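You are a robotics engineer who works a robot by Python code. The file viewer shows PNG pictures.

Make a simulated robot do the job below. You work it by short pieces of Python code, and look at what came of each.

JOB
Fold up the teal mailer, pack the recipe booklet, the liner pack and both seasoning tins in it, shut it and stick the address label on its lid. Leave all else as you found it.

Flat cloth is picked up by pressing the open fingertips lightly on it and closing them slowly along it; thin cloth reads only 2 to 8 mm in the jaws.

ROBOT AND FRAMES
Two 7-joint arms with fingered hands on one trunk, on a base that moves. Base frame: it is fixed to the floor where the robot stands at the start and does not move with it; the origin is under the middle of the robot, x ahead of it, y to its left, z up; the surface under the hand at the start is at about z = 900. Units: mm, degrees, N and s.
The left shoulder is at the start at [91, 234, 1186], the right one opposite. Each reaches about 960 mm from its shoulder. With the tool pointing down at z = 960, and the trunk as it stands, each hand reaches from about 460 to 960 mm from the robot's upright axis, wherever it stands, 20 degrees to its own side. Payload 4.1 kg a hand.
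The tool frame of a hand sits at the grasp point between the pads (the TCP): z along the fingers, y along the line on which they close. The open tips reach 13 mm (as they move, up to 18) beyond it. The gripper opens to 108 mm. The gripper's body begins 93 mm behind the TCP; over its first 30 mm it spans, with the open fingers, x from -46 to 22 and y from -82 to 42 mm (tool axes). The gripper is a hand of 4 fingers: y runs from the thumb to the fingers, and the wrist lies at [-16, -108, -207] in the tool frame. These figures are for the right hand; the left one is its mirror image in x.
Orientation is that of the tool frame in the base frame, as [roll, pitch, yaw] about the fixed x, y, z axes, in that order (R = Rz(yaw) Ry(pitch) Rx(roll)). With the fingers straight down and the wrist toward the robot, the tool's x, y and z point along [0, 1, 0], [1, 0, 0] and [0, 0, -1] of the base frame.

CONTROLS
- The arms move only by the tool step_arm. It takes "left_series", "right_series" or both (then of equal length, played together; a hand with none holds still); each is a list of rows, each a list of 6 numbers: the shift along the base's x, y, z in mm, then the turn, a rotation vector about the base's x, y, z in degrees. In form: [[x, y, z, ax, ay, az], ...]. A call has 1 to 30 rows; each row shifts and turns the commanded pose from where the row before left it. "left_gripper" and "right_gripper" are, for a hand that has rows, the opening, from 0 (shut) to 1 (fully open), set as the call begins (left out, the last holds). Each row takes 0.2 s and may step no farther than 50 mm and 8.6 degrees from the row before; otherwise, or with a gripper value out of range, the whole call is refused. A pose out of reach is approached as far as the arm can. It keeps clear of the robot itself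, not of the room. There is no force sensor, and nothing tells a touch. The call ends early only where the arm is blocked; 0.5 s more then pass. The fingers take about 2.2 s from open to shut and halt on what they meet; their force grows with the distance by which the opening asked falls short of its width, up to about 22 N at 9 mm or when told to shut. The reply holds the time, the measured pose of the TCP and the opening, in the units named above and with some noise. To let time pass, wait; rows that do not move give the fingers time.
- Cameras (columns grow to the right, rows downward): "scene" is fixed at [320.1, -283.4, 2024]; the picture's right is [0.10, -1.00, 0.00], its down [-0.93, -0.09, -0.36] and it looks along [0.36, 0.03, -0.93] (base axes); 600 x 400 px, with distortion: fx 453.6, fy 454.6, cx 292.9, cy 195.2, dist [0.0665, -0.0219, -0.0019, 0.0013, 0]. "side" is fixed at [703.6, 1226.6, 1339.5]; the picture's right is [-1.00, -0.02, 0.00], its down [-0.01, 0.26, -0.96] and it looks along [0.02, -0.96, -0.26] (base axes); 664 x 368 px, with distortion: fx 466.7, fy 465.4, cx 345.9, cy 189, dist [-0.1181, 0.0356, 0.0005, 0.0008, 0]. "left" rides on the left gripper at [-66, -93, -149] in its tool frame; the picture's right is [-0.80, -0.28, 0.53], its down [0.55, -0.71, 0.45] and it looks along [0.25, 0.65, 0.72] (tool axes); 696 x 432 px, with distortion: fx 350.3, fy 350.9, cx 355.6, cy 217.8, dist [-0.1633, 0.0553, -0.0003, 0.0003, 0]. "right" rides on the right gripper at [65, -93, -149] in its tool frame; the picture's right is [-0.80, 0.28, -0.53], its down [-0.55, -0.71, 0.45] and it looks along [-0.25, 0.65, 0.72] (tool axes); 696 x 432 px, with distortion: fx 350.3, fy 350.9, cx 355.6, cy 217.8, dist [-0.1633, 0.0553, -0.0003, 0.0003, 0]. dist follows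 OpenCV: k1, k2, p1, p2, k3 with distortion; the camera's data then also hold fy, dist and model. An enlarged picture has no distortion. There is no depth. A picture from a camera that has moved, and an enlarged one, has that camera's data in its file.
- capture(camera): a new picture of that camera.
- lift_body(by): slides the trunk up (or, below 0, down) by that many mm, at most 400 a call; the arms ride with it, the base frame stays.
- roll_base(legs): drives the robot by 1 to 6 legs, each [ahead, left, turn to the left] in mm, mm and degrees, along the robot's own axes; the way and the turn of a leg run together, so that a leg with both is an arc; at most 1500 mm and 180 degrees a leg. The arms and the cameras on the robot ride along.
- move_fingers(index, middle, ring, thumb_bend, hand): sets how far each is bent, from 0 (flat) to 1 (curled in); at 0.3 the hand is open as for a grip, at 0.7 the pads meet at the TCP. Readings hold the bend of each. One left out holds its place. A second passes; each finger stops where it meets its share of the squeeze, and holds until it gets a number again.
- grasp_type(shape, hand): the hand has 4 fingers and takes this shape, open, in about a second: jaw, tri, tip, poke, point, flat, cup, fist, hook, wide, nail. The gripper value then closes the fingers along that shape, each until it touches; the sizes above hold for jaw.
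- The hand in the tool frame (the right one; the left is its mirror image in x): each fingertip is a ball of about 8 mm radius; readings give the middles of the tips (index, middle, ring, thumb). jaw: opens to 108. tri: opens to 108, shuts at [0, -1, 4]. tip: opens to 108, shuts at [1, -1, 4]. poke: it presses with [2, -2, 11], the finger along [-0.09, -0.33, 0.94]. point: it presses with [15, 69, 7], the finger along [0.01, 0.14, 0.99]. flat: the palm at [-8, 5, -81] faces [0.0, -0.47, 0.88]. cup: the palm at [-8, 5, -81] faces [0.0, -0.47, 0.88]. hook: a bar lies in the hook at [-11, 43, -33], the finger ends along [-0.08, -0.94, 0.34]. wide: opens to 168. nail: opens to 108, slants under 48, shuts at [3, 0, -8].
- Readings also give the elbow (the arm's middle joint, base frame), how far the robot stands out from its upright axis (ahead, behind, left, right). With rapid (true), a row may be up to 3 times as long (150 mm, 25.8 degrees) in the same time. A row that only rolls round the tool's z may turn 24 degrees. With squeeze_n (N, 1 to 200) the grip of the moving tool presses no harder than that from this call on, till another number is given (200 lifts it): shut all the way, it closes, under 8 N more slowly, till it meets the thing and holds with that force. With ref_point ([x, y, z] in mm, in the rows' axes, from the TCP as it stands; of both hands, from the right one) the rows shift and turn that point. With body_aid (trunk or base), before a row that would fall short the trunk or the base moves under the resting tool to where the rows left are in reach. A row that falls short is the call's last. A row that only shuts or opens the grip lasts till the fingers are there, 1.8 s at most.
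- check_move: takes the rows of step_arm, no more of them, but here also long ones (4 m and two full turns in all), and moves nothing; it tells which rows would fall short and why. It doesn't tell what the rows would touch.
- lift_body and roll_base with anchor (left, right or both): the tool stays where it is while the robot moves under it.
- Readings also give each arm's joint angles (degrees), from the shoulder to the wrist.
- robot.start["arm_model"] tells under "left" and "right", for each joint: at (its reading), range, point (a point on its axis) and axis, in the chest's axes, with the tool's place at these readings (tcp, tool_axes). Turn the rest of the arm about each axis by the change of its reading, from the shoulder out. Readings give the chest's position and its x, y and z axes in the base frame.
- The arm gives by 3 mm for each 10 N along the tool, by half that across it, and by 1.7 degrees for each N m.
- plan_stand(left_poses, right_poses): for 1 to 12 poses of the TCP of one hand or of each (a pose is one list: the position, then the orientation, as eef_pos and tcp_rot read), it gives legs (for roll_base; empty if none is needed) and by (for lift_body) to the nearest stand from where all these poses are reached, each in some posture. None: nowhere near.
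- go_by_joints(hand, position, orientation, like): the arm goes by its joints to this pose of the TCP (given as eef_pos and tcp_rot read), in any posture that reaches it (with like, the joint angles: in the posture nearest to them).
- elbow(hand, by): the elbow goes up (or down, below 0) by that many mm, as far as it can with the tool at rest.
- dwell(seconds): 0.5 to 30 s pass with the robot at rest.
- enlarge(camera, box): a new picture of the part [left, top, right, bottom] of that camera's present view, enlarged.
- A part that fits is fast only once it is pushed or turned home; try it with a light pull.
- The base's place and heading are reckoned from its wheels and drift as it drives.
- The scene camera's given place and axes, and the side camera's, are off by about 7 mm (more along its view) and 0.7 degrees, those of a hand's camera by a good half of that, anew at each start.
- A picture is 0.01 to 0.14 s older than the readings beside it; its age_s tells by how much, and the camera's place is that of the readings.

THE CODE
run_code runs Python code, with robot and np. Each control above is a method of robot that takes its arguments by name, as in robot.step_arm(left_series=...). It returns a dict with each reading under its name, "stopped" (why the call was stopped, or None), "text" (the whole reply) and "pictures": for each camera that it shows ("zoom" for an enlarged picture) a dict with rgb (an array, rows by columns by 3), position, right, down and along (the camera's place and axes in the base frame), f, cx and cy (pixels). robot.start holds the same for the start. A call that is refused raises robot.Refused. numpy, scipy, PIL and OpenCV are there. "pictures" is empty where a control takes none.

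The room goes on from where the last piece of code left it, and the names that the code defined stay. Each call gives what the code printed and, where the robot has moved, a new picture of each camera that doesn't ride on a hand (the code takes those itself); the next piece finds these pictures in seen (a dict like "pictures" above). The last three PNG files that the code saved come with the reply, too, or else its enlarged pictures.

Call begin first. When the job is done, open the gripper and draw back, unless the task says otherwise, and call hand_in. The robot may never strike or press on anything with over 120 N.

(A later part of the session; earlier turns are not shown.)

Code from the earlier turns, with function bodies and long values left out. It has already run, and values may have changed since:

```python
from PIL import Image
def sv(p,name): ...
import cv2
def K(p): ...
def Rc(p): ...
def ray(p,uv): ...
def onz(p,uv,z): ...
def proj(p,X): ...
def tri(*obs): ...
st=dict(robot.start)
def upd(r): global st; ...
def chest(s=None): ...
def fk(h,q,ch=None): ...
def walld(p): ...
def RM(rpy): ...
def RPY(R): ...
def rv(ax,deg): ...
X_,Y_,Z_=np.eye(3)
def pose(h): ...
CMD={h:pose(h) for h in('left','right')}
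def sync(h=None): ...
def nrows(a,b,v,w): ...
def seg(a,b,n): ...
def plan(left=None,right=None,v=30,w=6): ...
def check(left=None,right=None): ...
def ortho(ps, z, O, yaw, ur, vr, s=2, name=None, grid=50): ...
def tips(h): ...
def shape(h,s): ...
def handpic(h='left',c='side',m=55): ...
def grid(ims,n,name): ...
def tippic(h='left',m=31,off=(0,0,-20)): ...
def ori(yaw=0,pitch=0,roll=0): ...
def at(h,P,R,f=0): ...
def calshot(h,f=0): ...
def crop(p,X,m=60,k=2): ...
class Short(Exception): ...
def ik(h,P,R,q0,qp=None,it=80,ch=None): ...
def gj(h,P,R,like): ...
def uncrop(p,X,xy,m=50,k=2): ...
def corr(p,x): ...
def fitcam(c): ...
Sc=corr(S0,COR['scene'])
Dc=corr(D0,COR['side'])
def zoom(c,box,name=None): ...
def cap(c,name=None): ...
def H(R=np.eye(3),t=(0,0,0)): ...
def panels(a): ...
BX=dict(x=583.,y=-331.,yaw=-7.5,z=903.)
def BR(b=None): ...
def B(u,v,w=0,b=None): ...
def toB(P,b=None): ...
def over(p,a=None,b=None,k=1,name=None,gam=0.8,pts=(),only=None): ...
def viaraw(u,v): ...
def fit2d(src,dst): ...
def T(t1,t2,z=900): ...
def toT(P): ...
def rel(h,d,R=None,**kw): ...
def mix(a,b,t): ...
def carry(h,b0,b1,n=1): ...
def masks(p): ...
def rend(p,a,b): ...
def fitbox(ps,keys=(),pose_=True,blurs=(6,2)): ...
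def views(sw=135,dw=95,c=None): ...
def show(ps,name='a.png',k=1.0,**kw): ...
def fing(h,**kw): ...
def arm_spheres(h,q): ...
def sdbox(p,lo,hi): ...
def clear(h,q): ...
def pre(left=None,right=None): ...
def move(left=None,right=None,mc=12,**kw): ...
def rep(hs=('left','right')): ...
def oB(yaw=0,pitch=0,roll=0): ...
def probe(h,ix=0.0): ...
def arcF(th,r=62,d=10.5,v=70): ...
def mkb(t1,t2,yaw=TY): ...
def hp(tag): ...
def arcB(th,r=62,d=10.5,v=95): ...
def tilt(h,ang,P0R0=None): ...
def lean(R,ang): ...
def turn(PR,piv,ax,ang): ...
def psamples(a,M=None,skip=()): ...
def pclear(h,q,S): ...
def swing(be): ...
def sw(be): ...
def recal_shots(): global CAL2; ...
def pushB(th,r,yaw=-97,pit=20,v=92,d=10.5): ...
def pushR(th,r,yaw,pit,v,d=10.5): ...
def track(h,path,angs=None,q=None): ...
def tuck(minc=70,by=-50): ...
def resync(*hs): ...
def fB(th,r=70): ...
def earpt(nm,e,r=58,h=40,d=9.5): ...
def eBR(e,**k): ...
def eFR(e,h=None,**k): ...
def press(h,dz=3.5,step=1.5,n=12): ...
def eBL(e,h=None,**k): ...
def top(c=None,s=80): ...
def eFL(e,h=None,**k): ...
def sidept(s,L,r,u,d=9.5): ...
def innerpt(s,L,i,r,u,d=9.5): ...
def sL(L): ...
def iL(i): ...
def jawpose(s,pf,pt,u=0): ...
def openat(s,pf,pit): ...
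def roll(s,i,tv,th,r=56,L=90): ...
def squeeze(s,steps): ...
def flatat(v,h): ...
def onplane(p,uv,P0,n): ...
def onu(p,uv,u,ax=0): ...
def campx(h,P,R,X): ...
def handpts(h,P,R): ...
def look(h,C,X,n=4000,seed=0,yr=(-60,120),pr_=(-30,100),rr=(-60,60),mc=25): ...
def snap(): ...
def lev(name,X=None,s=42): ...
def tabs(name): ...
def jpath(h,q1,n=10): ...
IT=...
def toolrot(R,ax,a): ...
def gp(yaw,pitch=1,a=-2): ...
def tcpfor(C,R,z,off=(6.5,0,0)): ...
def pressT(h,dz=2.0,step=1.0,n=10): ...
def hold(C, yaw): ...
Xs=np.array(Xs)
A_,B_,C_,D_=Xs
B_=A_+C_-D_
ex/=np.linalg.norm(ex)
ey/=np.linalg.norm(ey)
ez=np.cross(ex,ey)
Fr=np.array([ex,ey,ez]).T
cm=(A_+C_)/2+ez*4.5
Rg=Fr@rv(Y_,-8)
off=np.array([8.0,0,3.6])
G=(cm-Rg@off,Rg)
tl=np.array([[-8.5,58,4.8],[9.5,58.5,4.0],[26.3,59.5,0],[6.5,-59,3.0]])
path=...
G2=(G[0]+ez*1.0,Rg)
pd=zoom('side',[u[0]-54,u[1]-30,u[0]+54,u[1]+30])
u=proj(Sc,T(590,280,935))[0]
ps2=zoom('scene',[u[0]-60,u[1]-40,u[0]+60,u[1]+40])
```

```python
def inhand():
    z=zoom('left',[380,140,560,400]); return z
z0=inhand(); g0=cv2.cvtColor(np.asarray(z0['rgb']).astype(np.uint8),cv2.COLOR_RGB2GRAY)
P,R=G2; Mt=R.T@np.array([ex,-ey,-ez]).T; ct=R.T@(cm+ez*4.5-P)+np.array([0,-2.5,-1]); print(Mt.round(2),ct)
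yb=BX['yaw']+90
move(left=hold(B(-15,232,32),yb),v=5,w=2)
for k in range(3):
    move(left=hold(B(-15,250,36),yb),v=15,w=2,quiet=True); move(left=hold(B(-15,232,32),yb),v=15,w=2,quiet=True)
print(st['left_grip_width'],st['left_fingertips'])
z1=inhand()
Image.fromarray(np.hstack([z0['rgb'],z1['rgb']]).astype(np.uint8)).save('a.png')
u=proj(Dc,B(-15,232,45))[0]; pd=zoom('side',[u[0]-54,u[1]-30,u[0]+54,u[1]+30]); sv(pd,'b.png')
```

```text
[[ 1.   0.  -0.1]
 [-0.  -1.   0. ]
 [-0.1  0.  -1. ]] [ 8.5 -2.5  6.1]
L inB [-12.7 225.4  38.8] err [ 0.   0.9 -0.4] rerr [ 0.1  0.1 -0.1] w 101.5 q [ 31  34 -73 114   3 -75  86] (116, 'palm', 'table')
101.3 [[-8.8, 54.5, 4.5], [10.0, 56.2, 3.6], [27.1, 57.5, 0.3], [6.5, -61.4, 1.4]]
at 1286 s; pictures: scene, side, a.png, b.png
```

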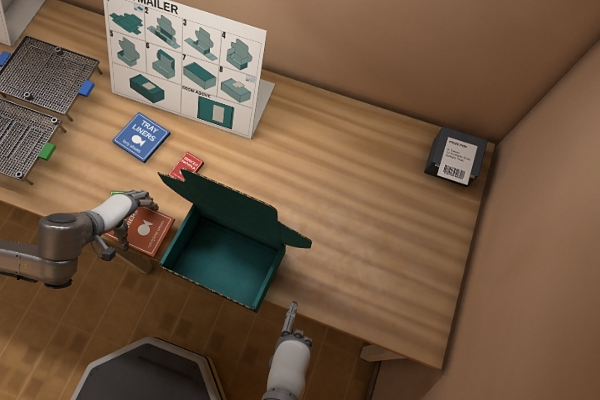

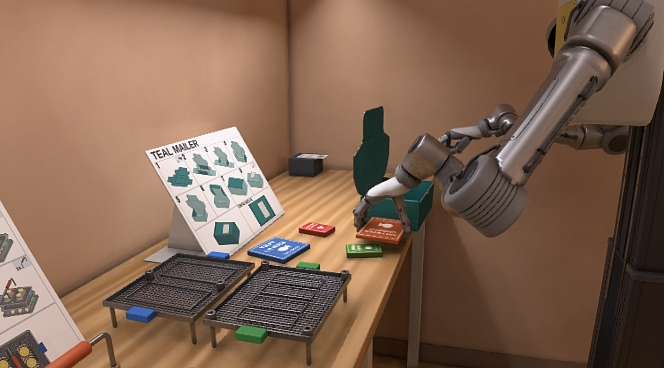

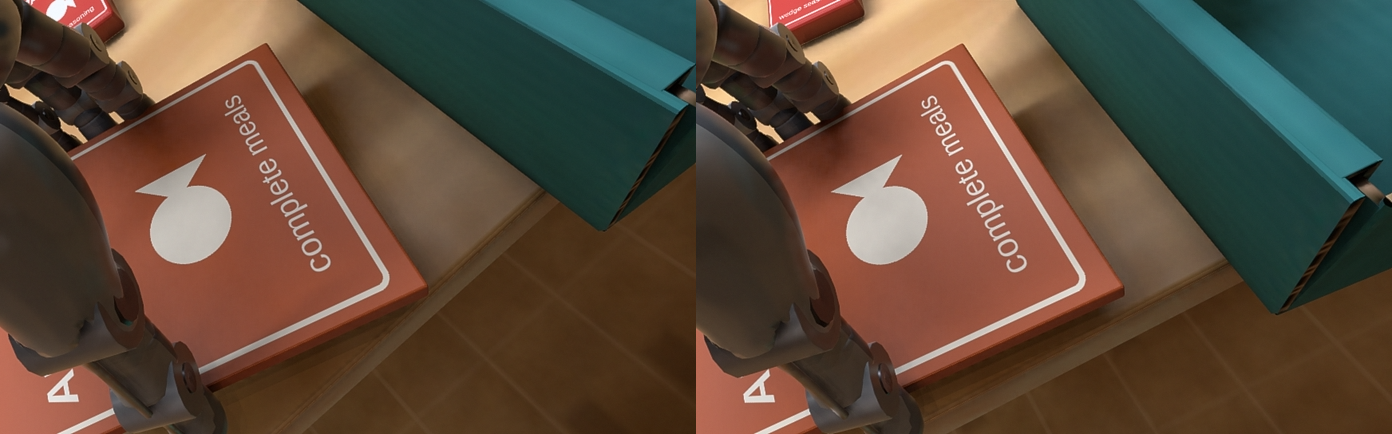

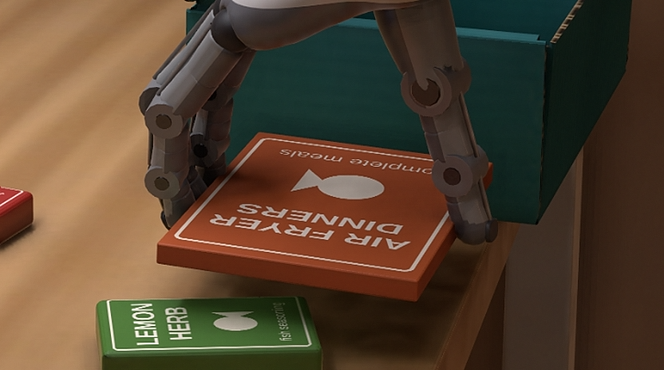

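```python
path=[hold(B(-18,228,100),yb),hold(B(-16,0,100),yb),hold(B(-3,0,97),yb)]
track('left',path+[hold(B(-3,0,5),yb)])
move(left=path,v=16)
print(st['left_grip_width'],toB(tips('left')))
if st['left_grip_width']>98:
    move(left=hold(B(-3,0,40),yb),v=10)
print(st['left_grip_width'],toB(tips('left')))
p=top(B(0,0,50),65); over(p,only=[],gam=0.6,name='a.png'); over(cap('left'),only=[],gam=0.6,name='b.png');
```

```text
0 [ 35  34 -69 123   9 -85  85] 0.0 (180, 'elbow', 'racks') (69, 'palm', 'DL')
1 [ 45   2 -75  97   7 -91  91] 0.0 (182, 'palm', 'table') (55, 'palm', 'T')
2 [ 46   2 -75  94   8 -89  90] 0.0 (179, 'palm', 'table') (42, 'palm', 'T')
3 [ 42   1 -80  82   3 -77  94] 0.0 (87, 'palm', 'table') (42, 'cuff', 'F')
L inB [ -1.3  -5.8 102.6] err [-0.3  1.9 -1.6] rerr [ 0.2  0.1 -0.3] w 102.0 q [ 46   3 -75  96   7 -90  90] (182, 'palm', 'table')
102.0 [[ 53.1 -15.5  99.1]
 [ 54.9   3.3  97.5]
 [ 54.5  21.5  98.3]
 [-62.7   0.7 100.5]]
L inB [ 0.6 -7.3 44.8] err [ 1.1 -0.1 -2.4] rerr [ 0.2  0.1 -0.3] w 101.9 q [ 43   2 -78  88   4 -82  92] (125, 'palm', 'table')
101.9 [[ 55.  -17.   41.3]
 [ 56.8   1.8  39.7]
 [ 56.3  19.3  40.7]
 [-60.8  -0.8  42.7]]
at 1292 s; pictures: scene, side, a.png, b.png
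```

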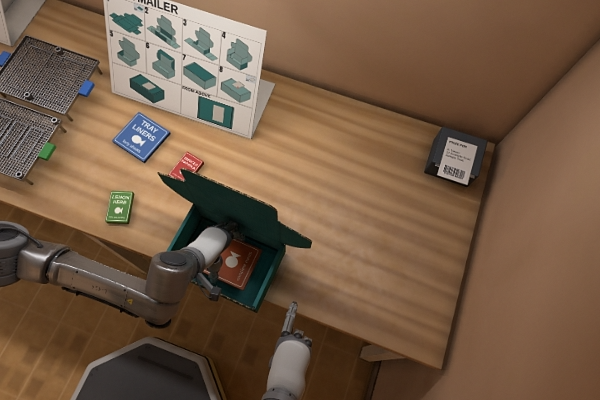

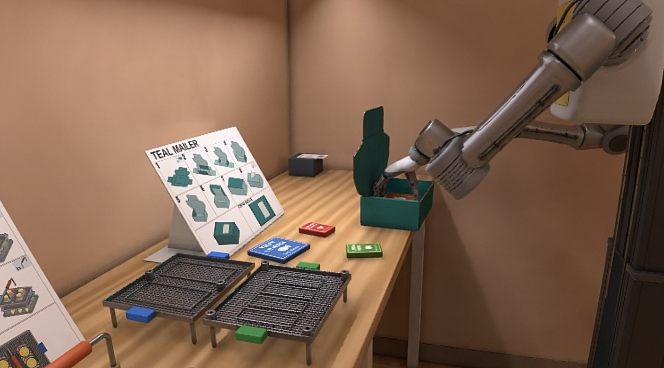

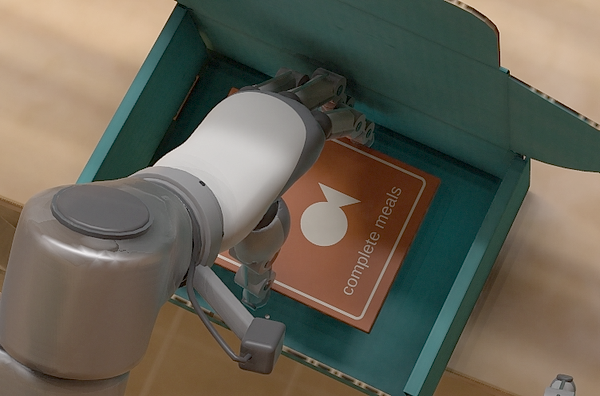

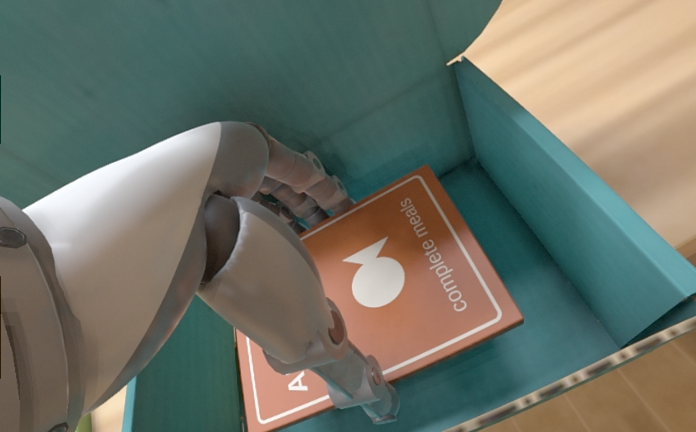

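```python
move(left=hold(B(-1,0,14),yb),v=7,quiet=True)
print(toB(tips('left')))
for i in range(8):
    if toB(tips('left'))[:,2].min()<8.6: break
    rel('left',[0,0,-1.5],quiet=True)
print(toB(tips('left')),pose('left')[0]-CMD['left'][0])
move(left=CMD['left'],lg=0.665,quiet=True); upd(robot.dwell(seconds=1))
print(st['left_grip_width'],toB(tips('left')))
move(left=(CMD['left'][0]+np.array([0,0,25]),CMD['left'][1]),v=6,quiet=True)
move(left=(B(-8,0,120),CMD['left'][1]),v=14,lg=0.6)
move(left=[(B(-25,200,120),CMD['left'][1]),(T(620,390,1010),gp(-27.1,0.5,-8))],v=20)
v=views(); fitbox(v,keys=(),pose_=True); sv(v[0],'a.png')
```

```text
[[ 56.9 -19.   16.7]
 [ 58.7  -0.3  15.1]
 [ 58.2  17.2  16.1]
 [-58.9  -2.8  18.1]]
[[ 56.9 -17.4  10.1]
 [ 59.3   0.9   8.4]
 [ 58.1  18.9   9.5]
 [-59.   -1.3  10.3]] [ 0.8 -0.5  0.8]
104.0 [[ 62.5 -17.8  11.2]
 [ 65.1   0.    8.7]
 [ 63.5  18.2  10.4]
 [-60.2  -0.4  11.9]]
L inB [ -7.   -0.8 119.1] err [ 0.8 -1.  -0.9] rerr [ 0.2  0.  -0.2] w 99.1 q [ 46   4 -74  99   8 -93  90] (191, 'elbow', 'racks')
L inB [ 25.9 354.5 106.1] err [-1.1  0.8 -0.9] rerr [ 0.3  0.1 -0.1] w 99.1 q [ 34  55 -63 122  22 -59  70] (166, 'palm', 'racks')
box T [581.4  38.3] yaw -16.5 {'F': 87, 'B': 91, 'DL': 0, 'T': 0, 'BR': 90, 'FR': 90, 'BL': 89, 'FL': 91, 'L': 90, 'Li': 180, 'Ls': 84, 'R': 90, 'Ri': 180, 'Rs': 90}
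at 1308 s; pictures: scene, side, a.png
```

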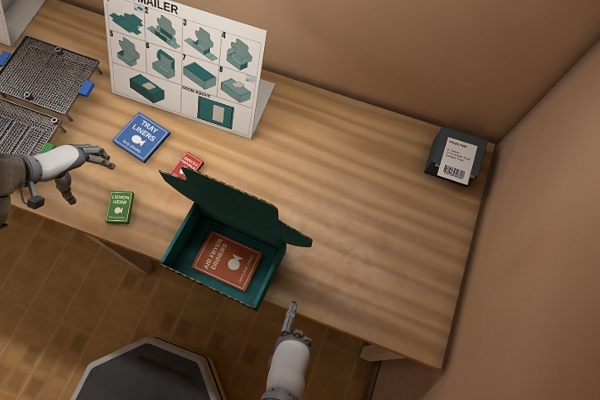

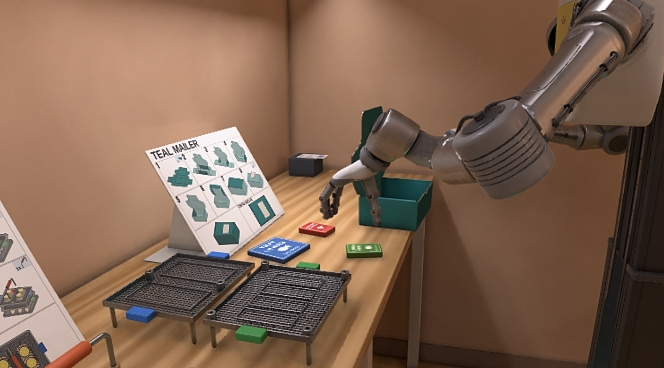

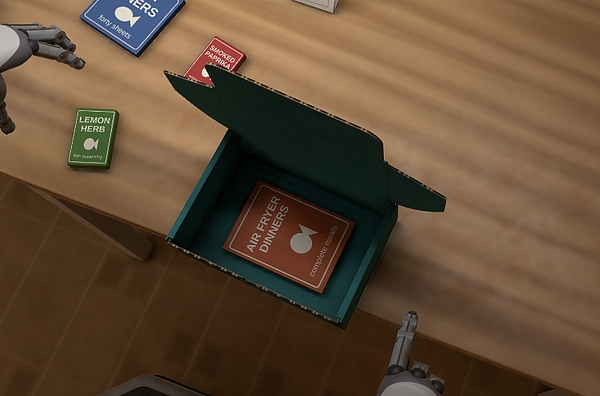

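```python
c=IT['liner']; Rb=gp(-27.1,1.8,-8)
move(left=CMD['left'],lg=0.735,quiet=True)
path=[tcpfor(T(c[0]-10,c[1],0),Rb,985,(8,0,0)),tcpfor(T(c[0],c[1],0),Rb,925,(8,0,0))]
track('left',path)
move(left=path,v=15)
Fr=rv(Z_,-27.1); cm=T(c[0],c[1],900)
print(st['left_grip_width'],[(Fr.T@(t-cm)).round(1).tolist() for t in tips('left')])
cap('left','c.png');
u=proj(Dc,T(c[0],c[1],930))[0]; pd=zoom('side',[u[0]-72,u[1]-40,u[0]+72,u[1]+40]); sv(pd,'b.png')
```

```text
0 [ 49  41 -66  85  38 -44  54] 0.0 (88, 'palm', 'card1') (128, 'cam', 'DL')
1 [ 47  36 -68  74  37 -37  51] 0.0 (62, 'palm', 'card1') (127, 'cam', 'DL')
L inB [210.  354.4  20.6] err [ 1.9  0.3 -1.4] rerr [ 0.3  0.3 -0.4] w 122.1 q [ 46  36 -67  75  37 -38  51] (63, 'palm', 'card1')
122.1 [[70.1, -16.2, 26.6], [70.8, 3.0, 23.7], [71.2, 21.3, 25.1], [-67.2, 1.2, 23.0]]
at 1313 s; pictures: scene, side, c.png, b.png
```

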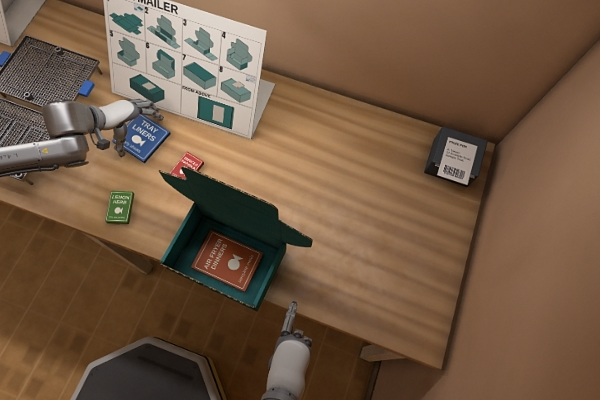

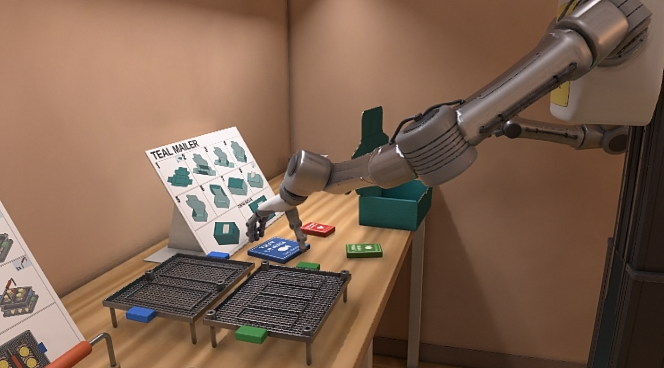

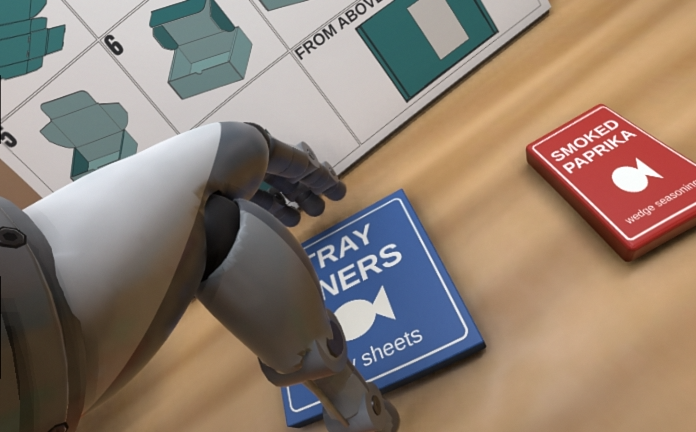

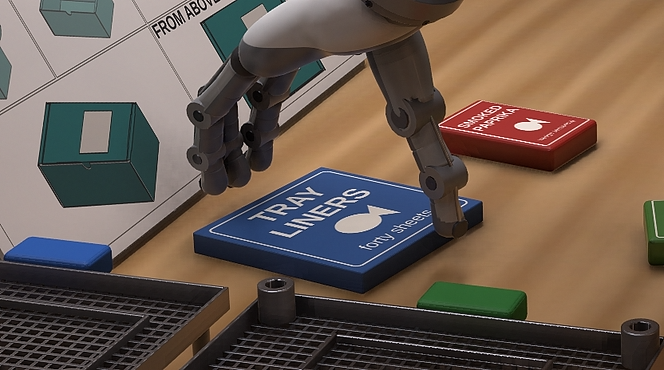

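```python
move(left=tcpfor(T(c[0]-1.5,c[1],0),Rb,911),v=5,quiet=True) if False else None
move(left=tcpfor(T(c[0]-1.5,c[1],0),Rb,911,(8,0,0)),v=5,quiet=True)
pressT('left',dz=1.8)
z0=pose('left')[0][2]
move(left=tcpfor(T(c[0]-1.5,c[1],0),Rb,z0+0.5,(8,0,0)),v=4,quiet=True)
move(left=tcpfor(T(c[0]-1.5,c[1],0),Rb,z0+2.2,(8,0,0)),lg=0.56,v=1,quiet=True,squeeze_n=14); upd(robot.dwell(seconds=1.5))
print(st['left_grip_width'],(pose('left')[0]-CMD['left'][0]).round(1),[(Fr.T@(t-cm)).round(1).tolist() for t in tips('left')])
Pg,Rg=pose('left')
move(left=tcpfor(T(c[0]-1.5,c[1],0),Rb,z0+22,(8,0,0)),v=4,quiet=True); upd(robot.dwell(seconds=1))
print(st['left_grip_width'],st['left_fingertips'])
u=proj(Dc,T(c[0],c[1],935))[0]; pd=zoom('side',[u[0]-54,u[1]-30,u[0]+54,u[1]+30]); sv(pd,'b.png')
z0_=inhand(); sv(z0_,'c.png')
```

```text
press 4 2.4 tcp z 908.4 tips z [911.6 909.4 910.1 908.8]
104.3 [ 0.9 -1.1  1.8] [[57.6, -17.9, 11.2], [59.3, -1.0, 8.9], [59.4, 17.1, 9.8], [-63.4, -0.1, 8.2]]
100.6 [[-8.7, 57.3, 4.7], [8.3, 56.7, 4.5], [27.1, 57.8, 2.2], [7.9, -64.3, 0.4]]
at 1322 s; pictures: scene, side, b.png, c.png
```

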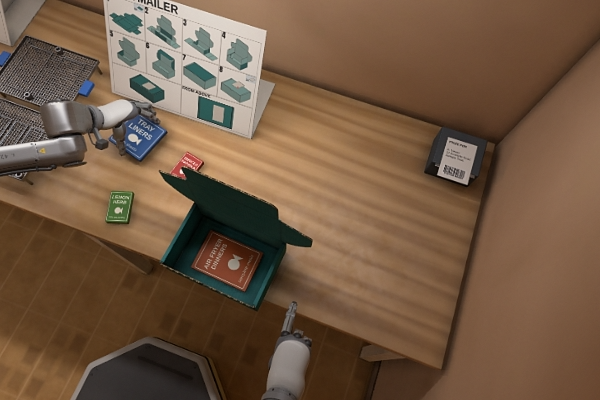

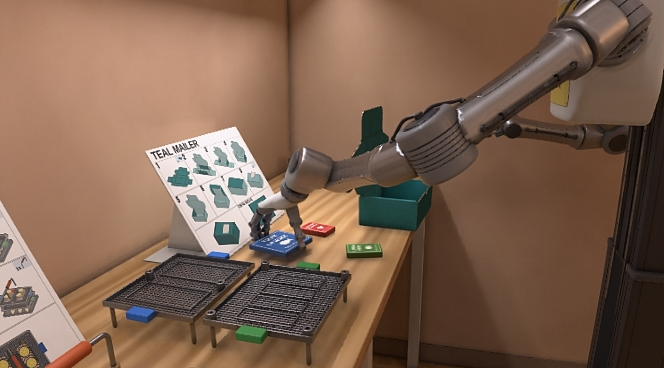

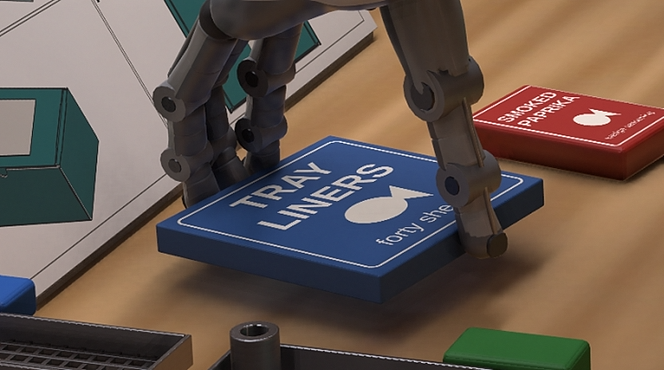

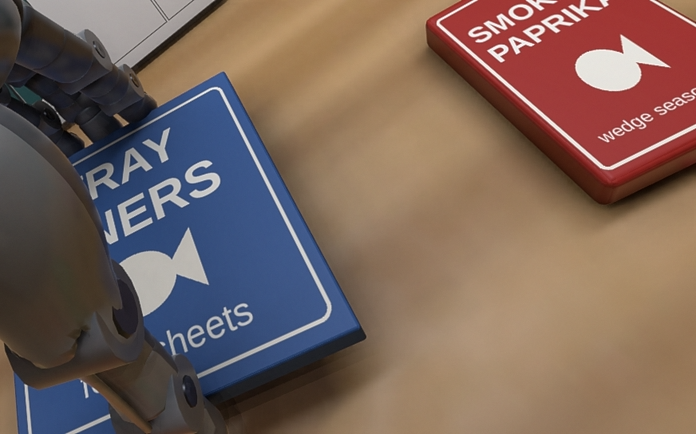

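```python
Mt=Rg.T@Fr; ct=Rg.T@(cm+Fr@np.array([-2.3,0,0])-Pg); print(ct)
g=IT['green']
path=[hold(T(780,385,922),-27.1),hold(T(g[0],g[1],922),-17)]
track('left',path)
move(left=path,v=10,w=3)
print(st['left_grip_width'],st['left_fingertips'])
z1=inhand(); Image.fromarray(np.hstack([z0_['rgb'],z1['rgb']]).astype(np.uint8)).save('a.png')
u=proj(Dc,T(g[0],g[1],930))[0]; pd=zoom('side',[u[0]-54,u[1]-30,u[0]+54,u[1]+30]); sv(pd,'b.png')
```

```text
[10.4 -2.5 11. ]
0 [ 44  38 -66  81  32 -41  55] 0.0 (87, 'palm', 'card1') (117, 'cam', 'DL')
1 [ 26  40 -64 111   4 -65  77] 0.0 (107, 'palm', 'table') (118, 'palm', 'DL')
L inB [ 12.3 300.9  31.1] err [-0.8 -0.1 -0.3] rerr [ 0.3  0.1 -0.4] w 104.2 q [ 25  40 -64 112   4 -65  77] (108, 'palm', 'table')
104.2 [[-8.8, 56.0, 5.0], [8.3, 56.7, 4.5], [27.1, 57.8, 2.2], [8.4, -65.0, 1.0]]
at 1326 s; pictures: scene, side, a.png, b.png
```

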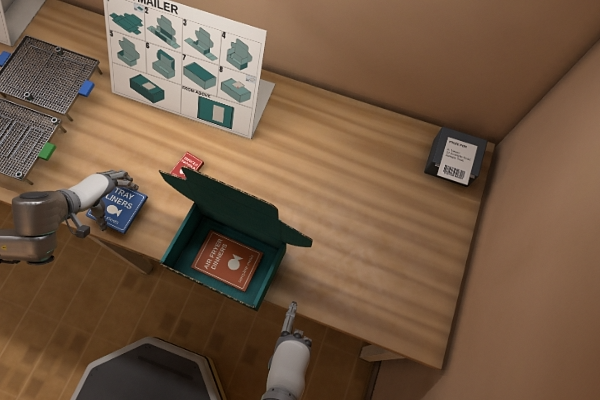

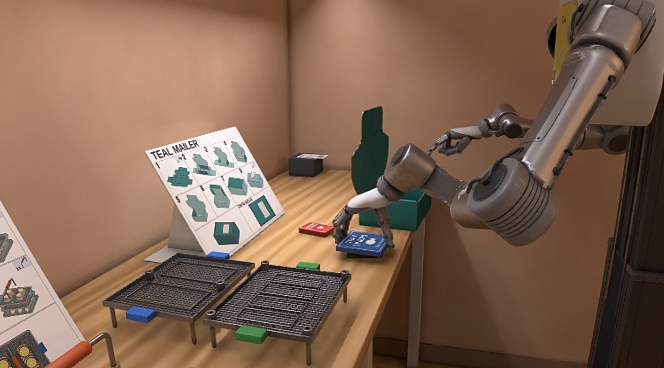

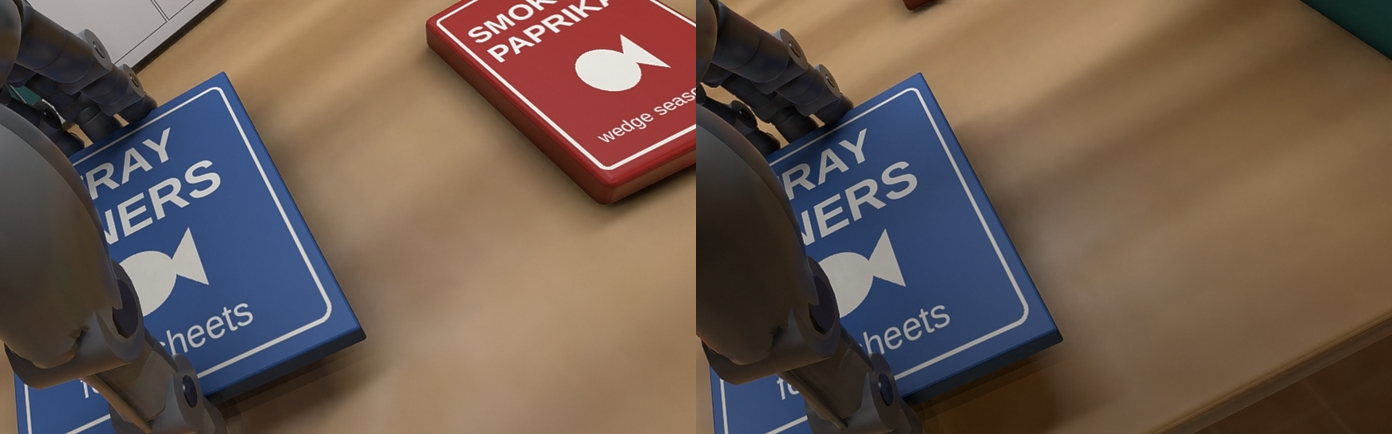

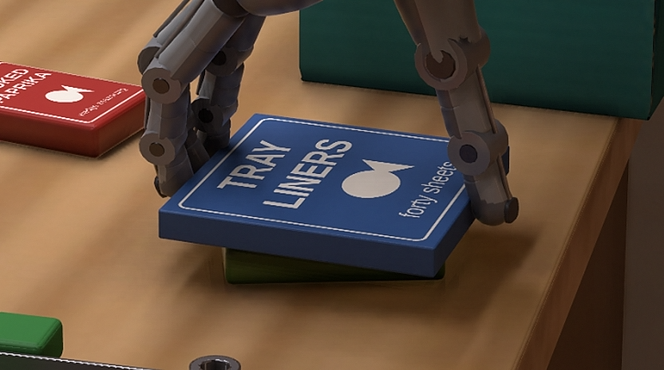

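```python
move(left=hold(T(g[0],g[1],916),-17),v=3,quiet=True)
print(pose('left')[0]-CMD['left'][0])
move(left=CMD['left'],lg=0.72,quiet=True); upd(robot.dwell(seconds=0.8))
move(left=hold(T(g[0]-2,g[1],911.5),-17),v=3,quiet=True)
move(left=CMD['left'],lg=0.56,quiet=True,squeeze_n=16); upd(robot.dwell(seconds=1.5))
Fr=rv(Z_,-17); cm=T(g[0],g[1],915)
tp=np.array([Fr.T@(t-cm) for t in tips('left')]); print(st['left_grip_width'],tp.round(1).tolist())
Pg,Rg=pose('left'); cm=cm+Fr@np.array([(tp[:3,0].mean()+tp[3,0])/2,0,0])
Mt=Rg.T@Fr; ct=Rg.T@(cm-Pg); print(ct)
move(left=hold(T(g[0]-10,g[1],940),-17),v=5,quiet=True); upd(robot.dwell(seconds=1))
print(st['left_grip_width'],st['left_fingertips'])
u=proj(Dc,T(g[0],g[1],945))[0]; pd=zoom('side',[u[0]-54,u[1]-30,u[0]+54,u[1]+30]); sv(pd,'b.png')
p=top(B(0,0,10),62); ortho(p,912,[BX['x'],BX['y']],BX['yaw'],(-100,100),(-135,135),s=2.5,name='a.png',grid=25);
```

```text
[-1.3  1.2  0.2]
105.0 [[58.2, -19.5, 8.0], [58.8, -0.6, 5.7], [59.2, 17.0, 7.5], [-64.2, -1.4, 5.7]]
[10.9 -2.8  8.4]
106.0 [[-8.8, 58.4, 3.9], [10.0, 58.9, 4.2], [27.3, 59.3, 0.1], [8.2, -64.1, 1.5]]
at 1335 s; pictures: scene, side, b.png, a.png
```

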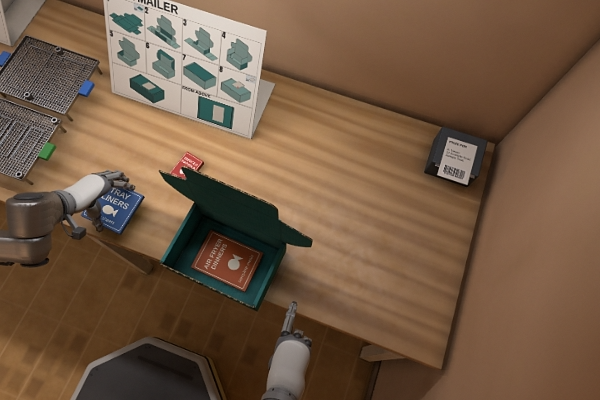

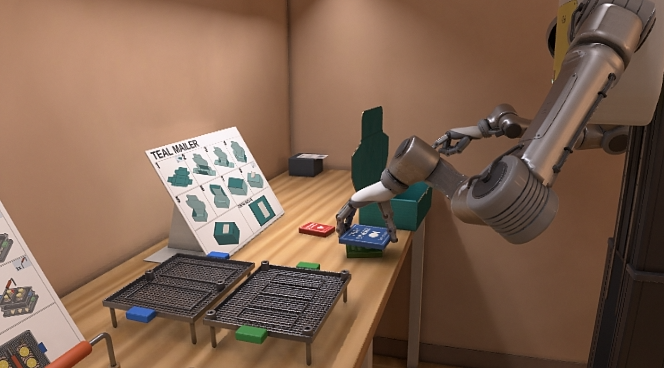

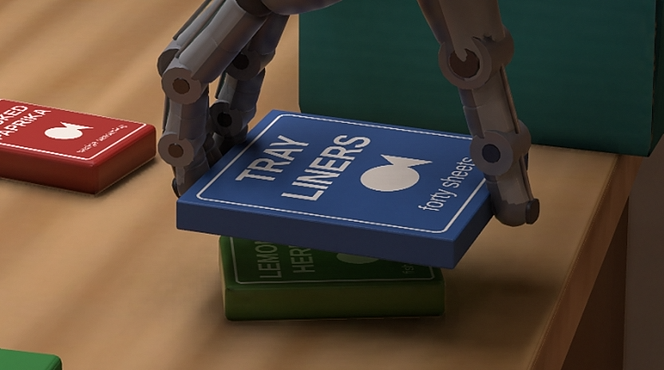

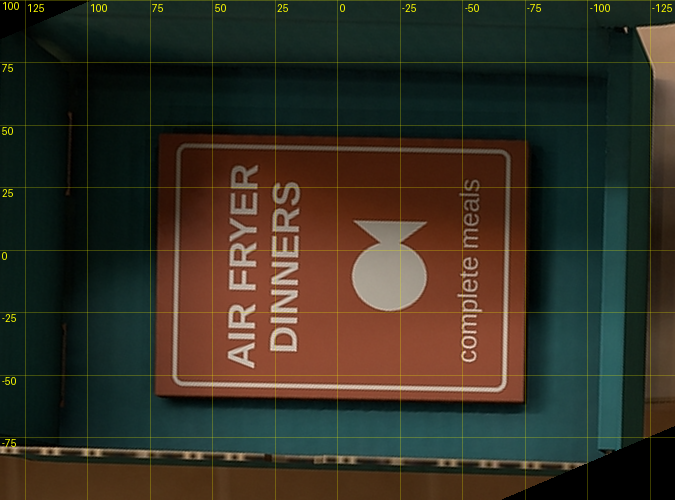

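```python
BX['yaw']=-17.2; yb=BX['yaw']
path=[hold(B(-15,290,98),yb),hold(B(-20,200,100),yb),hold(B(-18,0,100),yb),hold(B(-6,0,96),yb)]
track('left',path+[hold(B(-6,0,9),yb)])
move(left=path,v=15)
print(st['left_grip_width'],toB(tips('left')))
if st['left_grip_width']>100:
    move(left=hold(B(-6,0,20),yb),v=9)
print(st['left_grip_width'],toB(tips('left')))
p=top(B(0,0,50),65); over(p,only=[],gam=0.6,name='a.png'); over(cap('left'),only=[],gam=0.6,name='b.png');
```

```text
0 [ 29  40 -63 124   9 -78  78] 0.0 (184, 'palm', 'table') (109, 'palm', 'DL')
1 [ 33  28 -67 119   5 -86  81] 0.0 (169, 'elbow', 'racks') (62, 'palm', 'DL')
2 [ 43   1 -73  95   3 -90  87] 0.0 (186, 'palm', 'table') (59, 'palm', 'T')
3 [ 43   1 -73  93   4 -89  86] 0.0 (182, 'palm', 'table') (47, 'palm', 'T')
4 [ 40   0 -78  81   0 -77  90] 0.0 (95, 'palm', 'table') (43, 'palm', 'F')
L inB [ -5.  -10.  103.7] err [-1.5  0.2 -2.1] rerr [ 0.3  0.3 -0.2] w 106.0 q [ 43   1 -72  94   3 -90  86] (182, 'palm', 'table')
106.0 [[ 52.  -20.1 100.8]
 [ 53.5  -1.1 100.3]
 [ 53.   16.6 101.3]
 [-68.3  -2.6 100. ]]
L inB [-4.7 -8.4 29.7] err [-0.7  1.6 -0.1] rerr [ 0.3  0.3 -0.2] w 106.0 q [ 40   1 -77  85   0 -79  90] (107, 'palm', 'table')
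106.0 [[ 52.3 -18.5  26.8]
 [ 53.9   0.4  26.3]
 [ 53.3  18.2  27.3]
 [-68.   -1.   26. ]]
at 1344 s; pictures: scene, side, a.png, b.png
```

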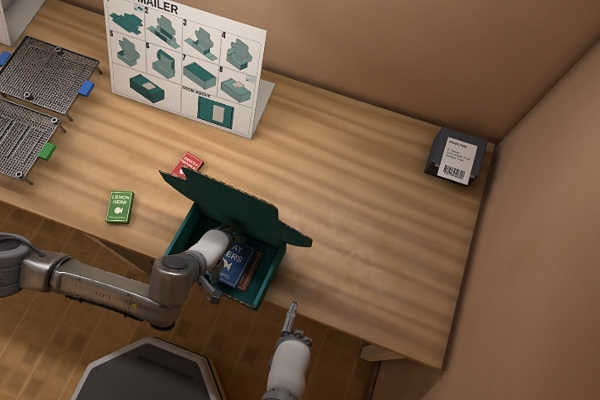

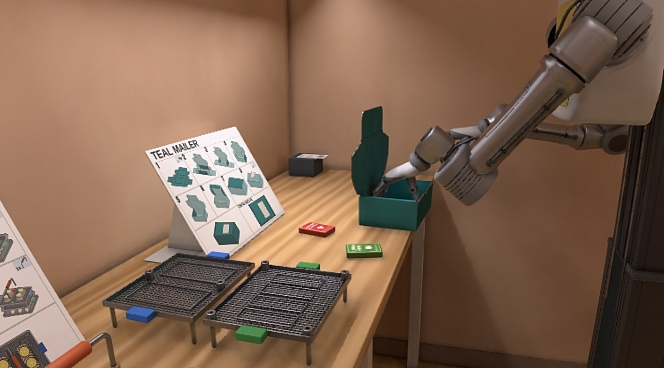

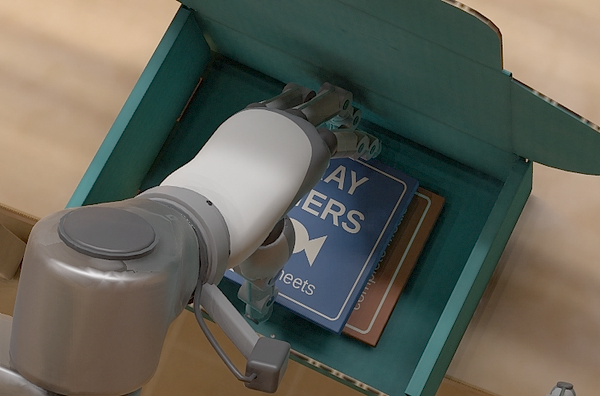

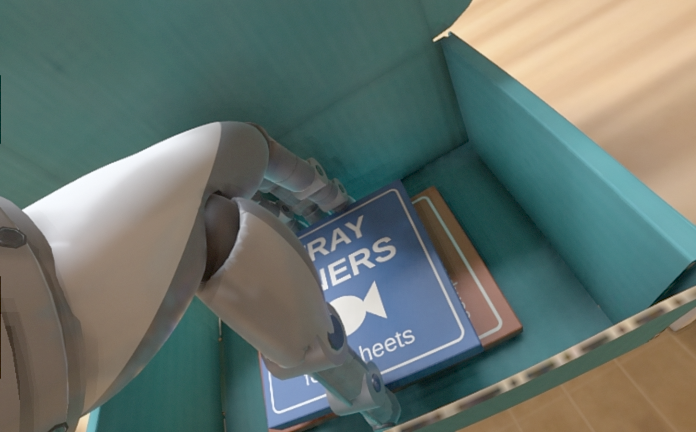

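```python
move(left=hold(B(-5,0,9.5),yb),v=4,quiet=True)
print(toB(tips('left')),pose('left')[0]-CMD['left'][0])
move(left=CMD['left'],lg=0.69,quiet=True); upd(robot.dwell(seconds=1))
print(st['left_grip_width'],toB(tips('left')))
th=tips('left')[3]; P,R=CMD['left']
def about(P,R,c,ax,a): M=rv(ax,a); return (c+M@(P-c),M@R)
t=about(P,R,th,BR()@Y_,-9)
track('left',[t])
move(left=t,v=4,w=1.5)
print(st['left_grip_width'],toB(tips('left')))
p=top(B(0,0,50),65); over(p,only=['F','B','L','R'],gam=0.6,name='a.png'); over(cap('left'),only=[],gam=0.6,name='b.png');
```

```text
[[ 52.9 -20.2  16.5]
 [ 54.6  -1.   15.8]
 [ 54.   16.8  16.8]
 [-67.3  -2.7  15.5]] [-1.5  0.2 -0.1]
115.9 [[ 62.2 -19.8  20.7]
 [ 60.9  -2.1  16.4]
 [ 61.9  15.6  18.8]
 [-69.   -2.   17. ]]
0 [ 38   1 -81  83 -11 -77  95] 0.0 (106, 'palm', 'table') (36, 'palm', 'F')
L inB [ -3.8 -10.   29.2] err [-0.2 -0.3 -0.5] rerr [ 0.4  0.2 -0. ] w 117.1 q [ 38   1 -81  84 -11 -78  94] (109, 'palm', 'table')
117.1 [[ 60.2 -20.   40.4]
 [ 61.9  -1.1  37.4]
 [ 62.3  17.8  39.9]
 [-68.3  -1.5  18. ]]
at 1349 s; pictures: scene, side, a.png, b.png
```

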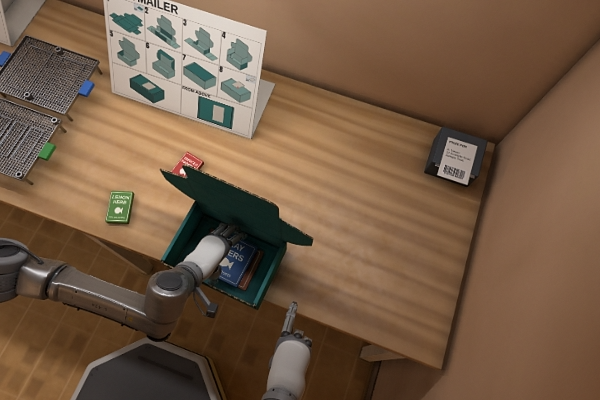

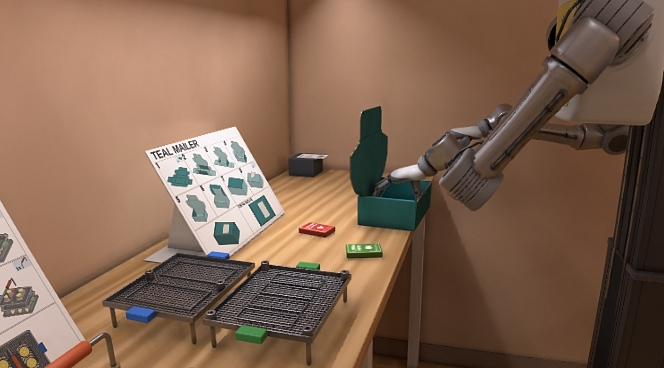

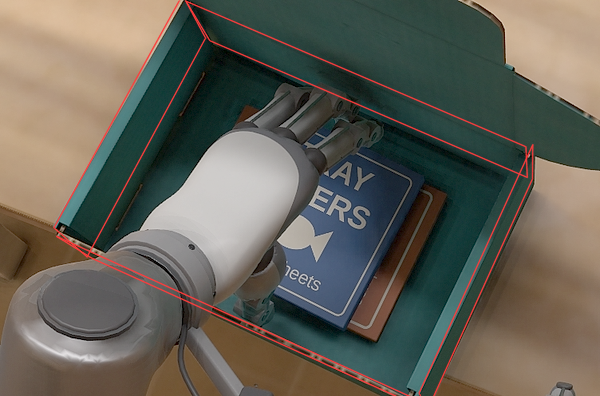

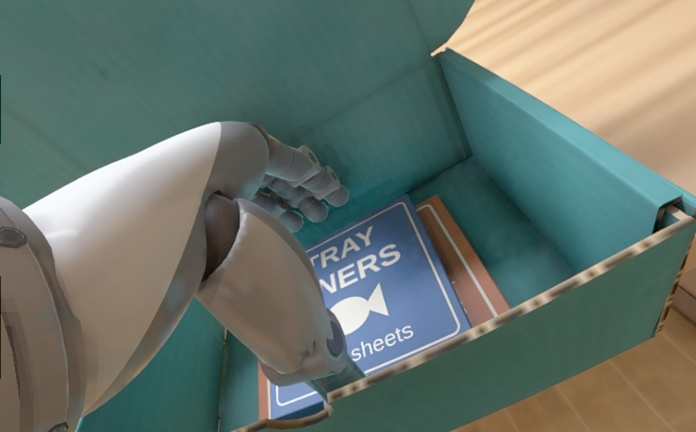

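```python
th=tips('left')[3]; P,R=CMD['left']
t=about(P,R,th,BR()@Y_,-4); t=(t[0]+np.array([0,0,-5.5])+BR()@np.array([1.5,0,0]),t[1])
move(left=t,v=2,w=1.5)
print(toB(tips('left')))
for gq in (0.62,0.55,0.48,0.43):
    move(left=CMD['left'],lg=gq,quiet=True); upd(robot.dwell(seconds=0.5)); print(st['left_grip_width'],toB(tips('left'))[[1,3]].round(1).tolist())
    if toB(tips('left'))[3,2]>12.5: rel('left',[0,0,-1.5],quiet=True)
over(cap('left'),only=[],gam=0.6,name='b.png')
p=top(B(0,0,50),65); over(p,only=['F','B','L','R'],gam=0.6,name='a.png');
```

```text
L inB [ -3.6 -10.1  28.8] err [-0.5 -0.2  0.2] rerr [ 0.2  0.3 -0.1] w 117.1 q [ 38   1 -84  83 -16 -78  97] (108, 'palm', 'table')
[[ 59.5 -20.1  44.5]
 [ 61.4  -1.2  41.4]
 [ 61.7  17.7  43.9]
 [-67.2  -1.5  13.1]]
104.7 [[56.3, -1.2, 38.6], [-60.2, -3.2, 12.5]]
93.7 [[49.7, -1.3, 36.9], [-54.8, -4.3, 12.7]]
80.2 [[44.7, -2.9, 32.8], [-49.2, -6.9, 12.7]]
71.5 [[41.0, -0.8, 31.7], [-45.2, -4.9, 12.0]]
at 1357 s; pictures: scene, side, b.png, a.png
```

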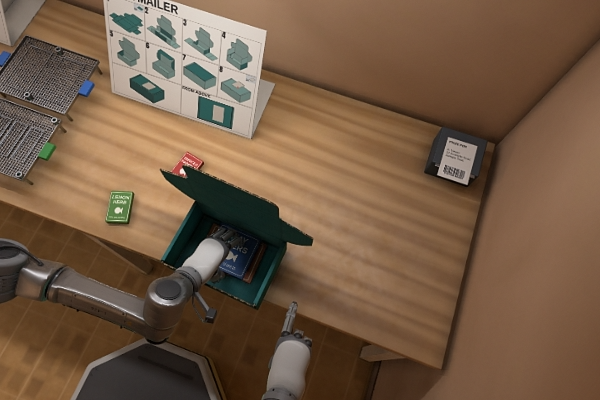

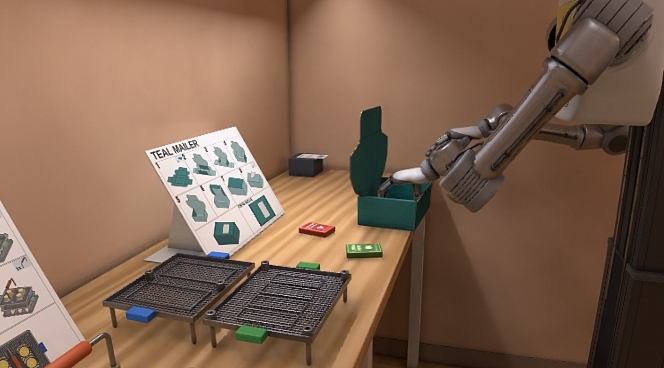

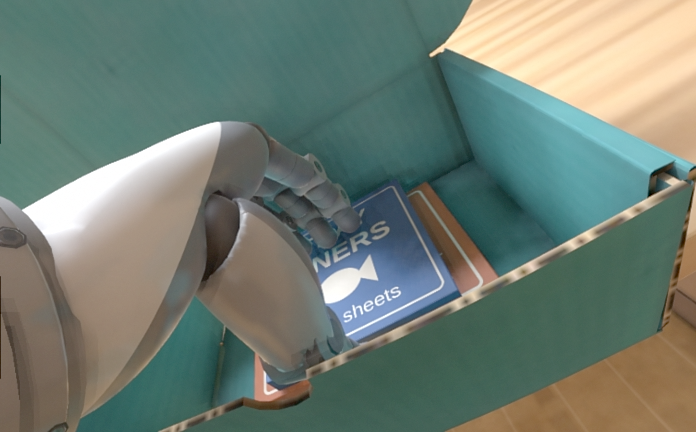

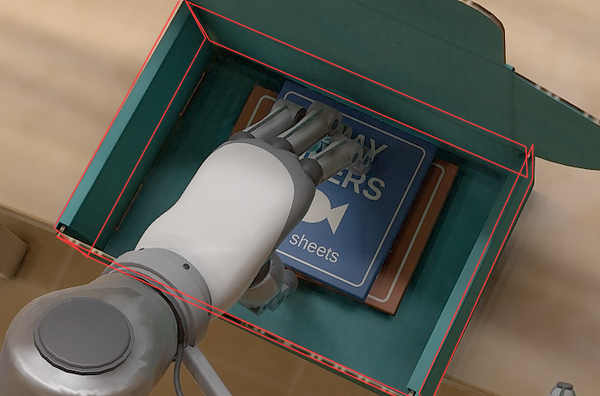

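```python
P,R=CMD['left']
move(left=(P+BR()@np.array([7,0,0]),R),v=2,quiet=True)
move(left=(P+BR()@np.array([0,0,0]),R),v=4,quiet=True)
move(left=(P+BR()@np.array([0,0,40]),R),v=10,quiet=True)
move(left=[(B(-10,0,125),oB(0,5)),(B(-25,200,120),oB(0,3)),(T(560,360,1000),ori(-5,0))],v=18)
shape('left','jaw')
v=views(); fitbox(v,keys=(),pose_=True)
p=top(B(0,0,10),62); ortho(p,923,[BX['x'],BX['y']],BX['yaw'],(-100,100),(-135,135),s=2.5,name='a.png',grid=25)
move(left=(T(480,330,990),ori(-25,15)),v=18)
u=proj(Sc,T(680,300,915))[0]; ps=zoom('scene',[u[0]-60,u[1]-40,u[0]+60,u[1]+40]); ortho(ps,915,[0,0],-14,(540,830),(180,420),s=2.5,name='b.png',grid=25);
```

```text
L inB [-40.8 320.2  97.2] err [-1.3  0.7  0.2] rerr [ 0.1  0.2 -0.1] w 73.7 q [ 25  37 -61 126   3 -95  81] (180, 'palm', 'table')
box T [582.2  37. ] yaw -18.1 {'F': 87, 'B': 91, 'DL': 0, 'T': 0, 'BR': 90, 'FR': 90, 'BL': 89, 'FL': 91, 'L': 90, 'Li': 180, 'Ls': 84, 'R': 90, 'Ri': 180, 'Rs': 90}
L inB [-124.   287.1   86.3] err [-0.2  2.4 -0.7] rerr [ 0.6 -0.1  0. ] w 107.6 q [ 16  44 -76 132 -26 -78  78] (174, 'palm', 'table')
at 1368 s; pictures: scene, side, a.png, b.png
```

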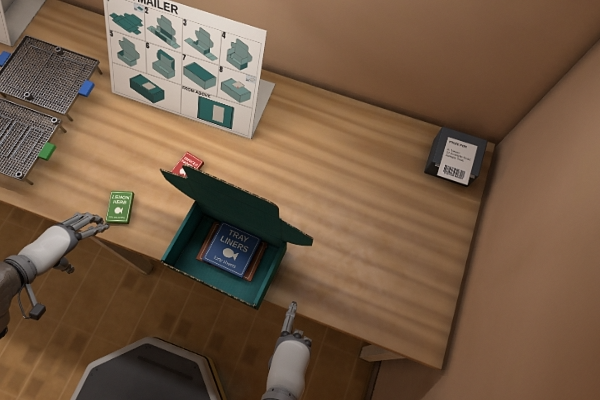

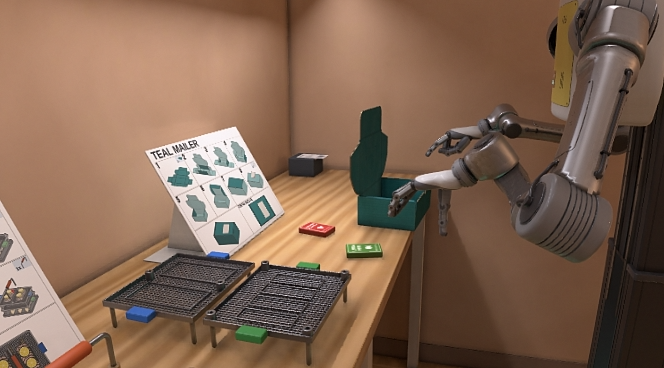

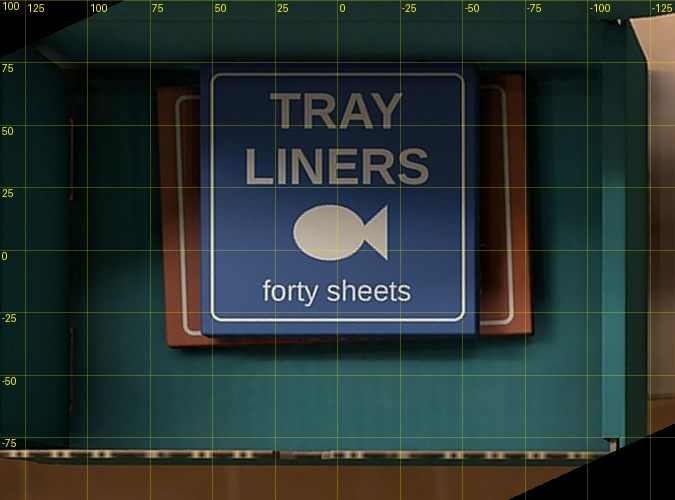

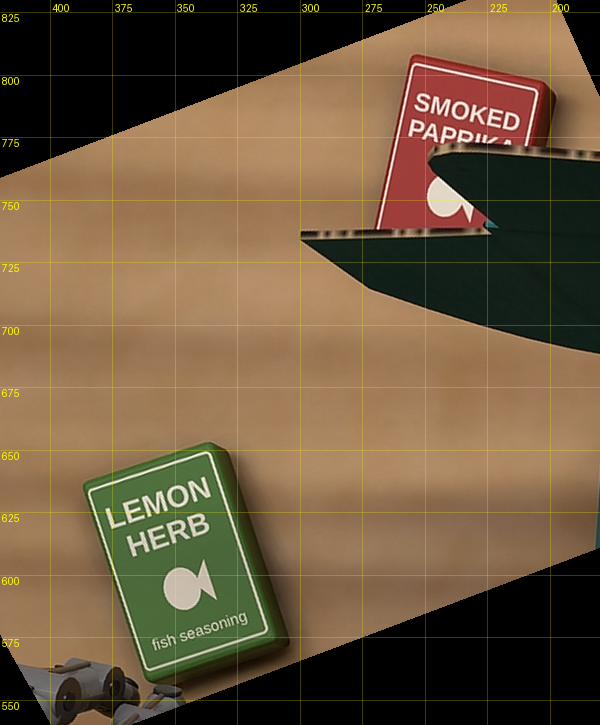

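```python
c=IT['red']; Rb=gp(-115.4,0,-3)
move(left=CMD['left'],lg=0.68,quiet=True)
path=[(T(560,380,1000),ori(-40,5)),(T(660,380,1000),ori(-90,0)),tcpfor(T(c[0],c[1]+90,0),Rb,975,(8,0,0)),tcpfor(T(c[0],c[1],0),Rb,945,(8,0,0)),tcpfor(T(c[0],c[1],0),Rb,932,(8,0,0))]
track('left',path)
move(left=path,v=18)
Fr=rv(Z_,c[2]); cm=T(c[0],c[1],900)
print(st['left_grip_width'],[(Fr.T@(t-cm)).round(1).tolist() for t in tips('left')])
cap('left','c.png');
u=proj(Dc,T(c[0],c[1],930))[0]; pd=zoom('side',[u[0]-54,u[1]-30,u[0]+54,u[1]+30]); sv(pd,'b.png')
```

```text
0 [ 32  58 -73 127   8 -56  67] 0.0 (176, 'palm', 'racks') (171, 'palm', 'DL')
1 [  80   54 -108  102  107  -17  -31] 0.0 (171, 'wrist7', 'racks') (130, 'palm', 'DL')
2 [ 70  28 -79  49 125 -64 -81] 0.0 (100, 'wrist', 'card2') (106, 'palm', 'DL')
3 [ 71  12 -77  31 122 -65 -83] 0.0 (97, 'wrist', 'card2') (59, 'palm', 'DL')
4 [ 70   7 -71  20 118 -69 -89] 0.6 (94, 'wrist7', 'card1') (61, 'palm', 'DL')
L inB [155.3 214.3  29.6] err [-0.8  0.9  0.6] rerr [-0.  -0.3 -0.2] w 75.1 q [ 69  14 -77  36 120 -62 -82] (100, 'wrist7', 'card1')
75.1 [[-16.7, -43.4, 27.9], [0.3, -45.1, 28.3], [17.4, -45.0, 30.8], [-3.9, 43.8, 29.9]]
at 1376 s; pictures: scene, side, c.png, b.png
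```

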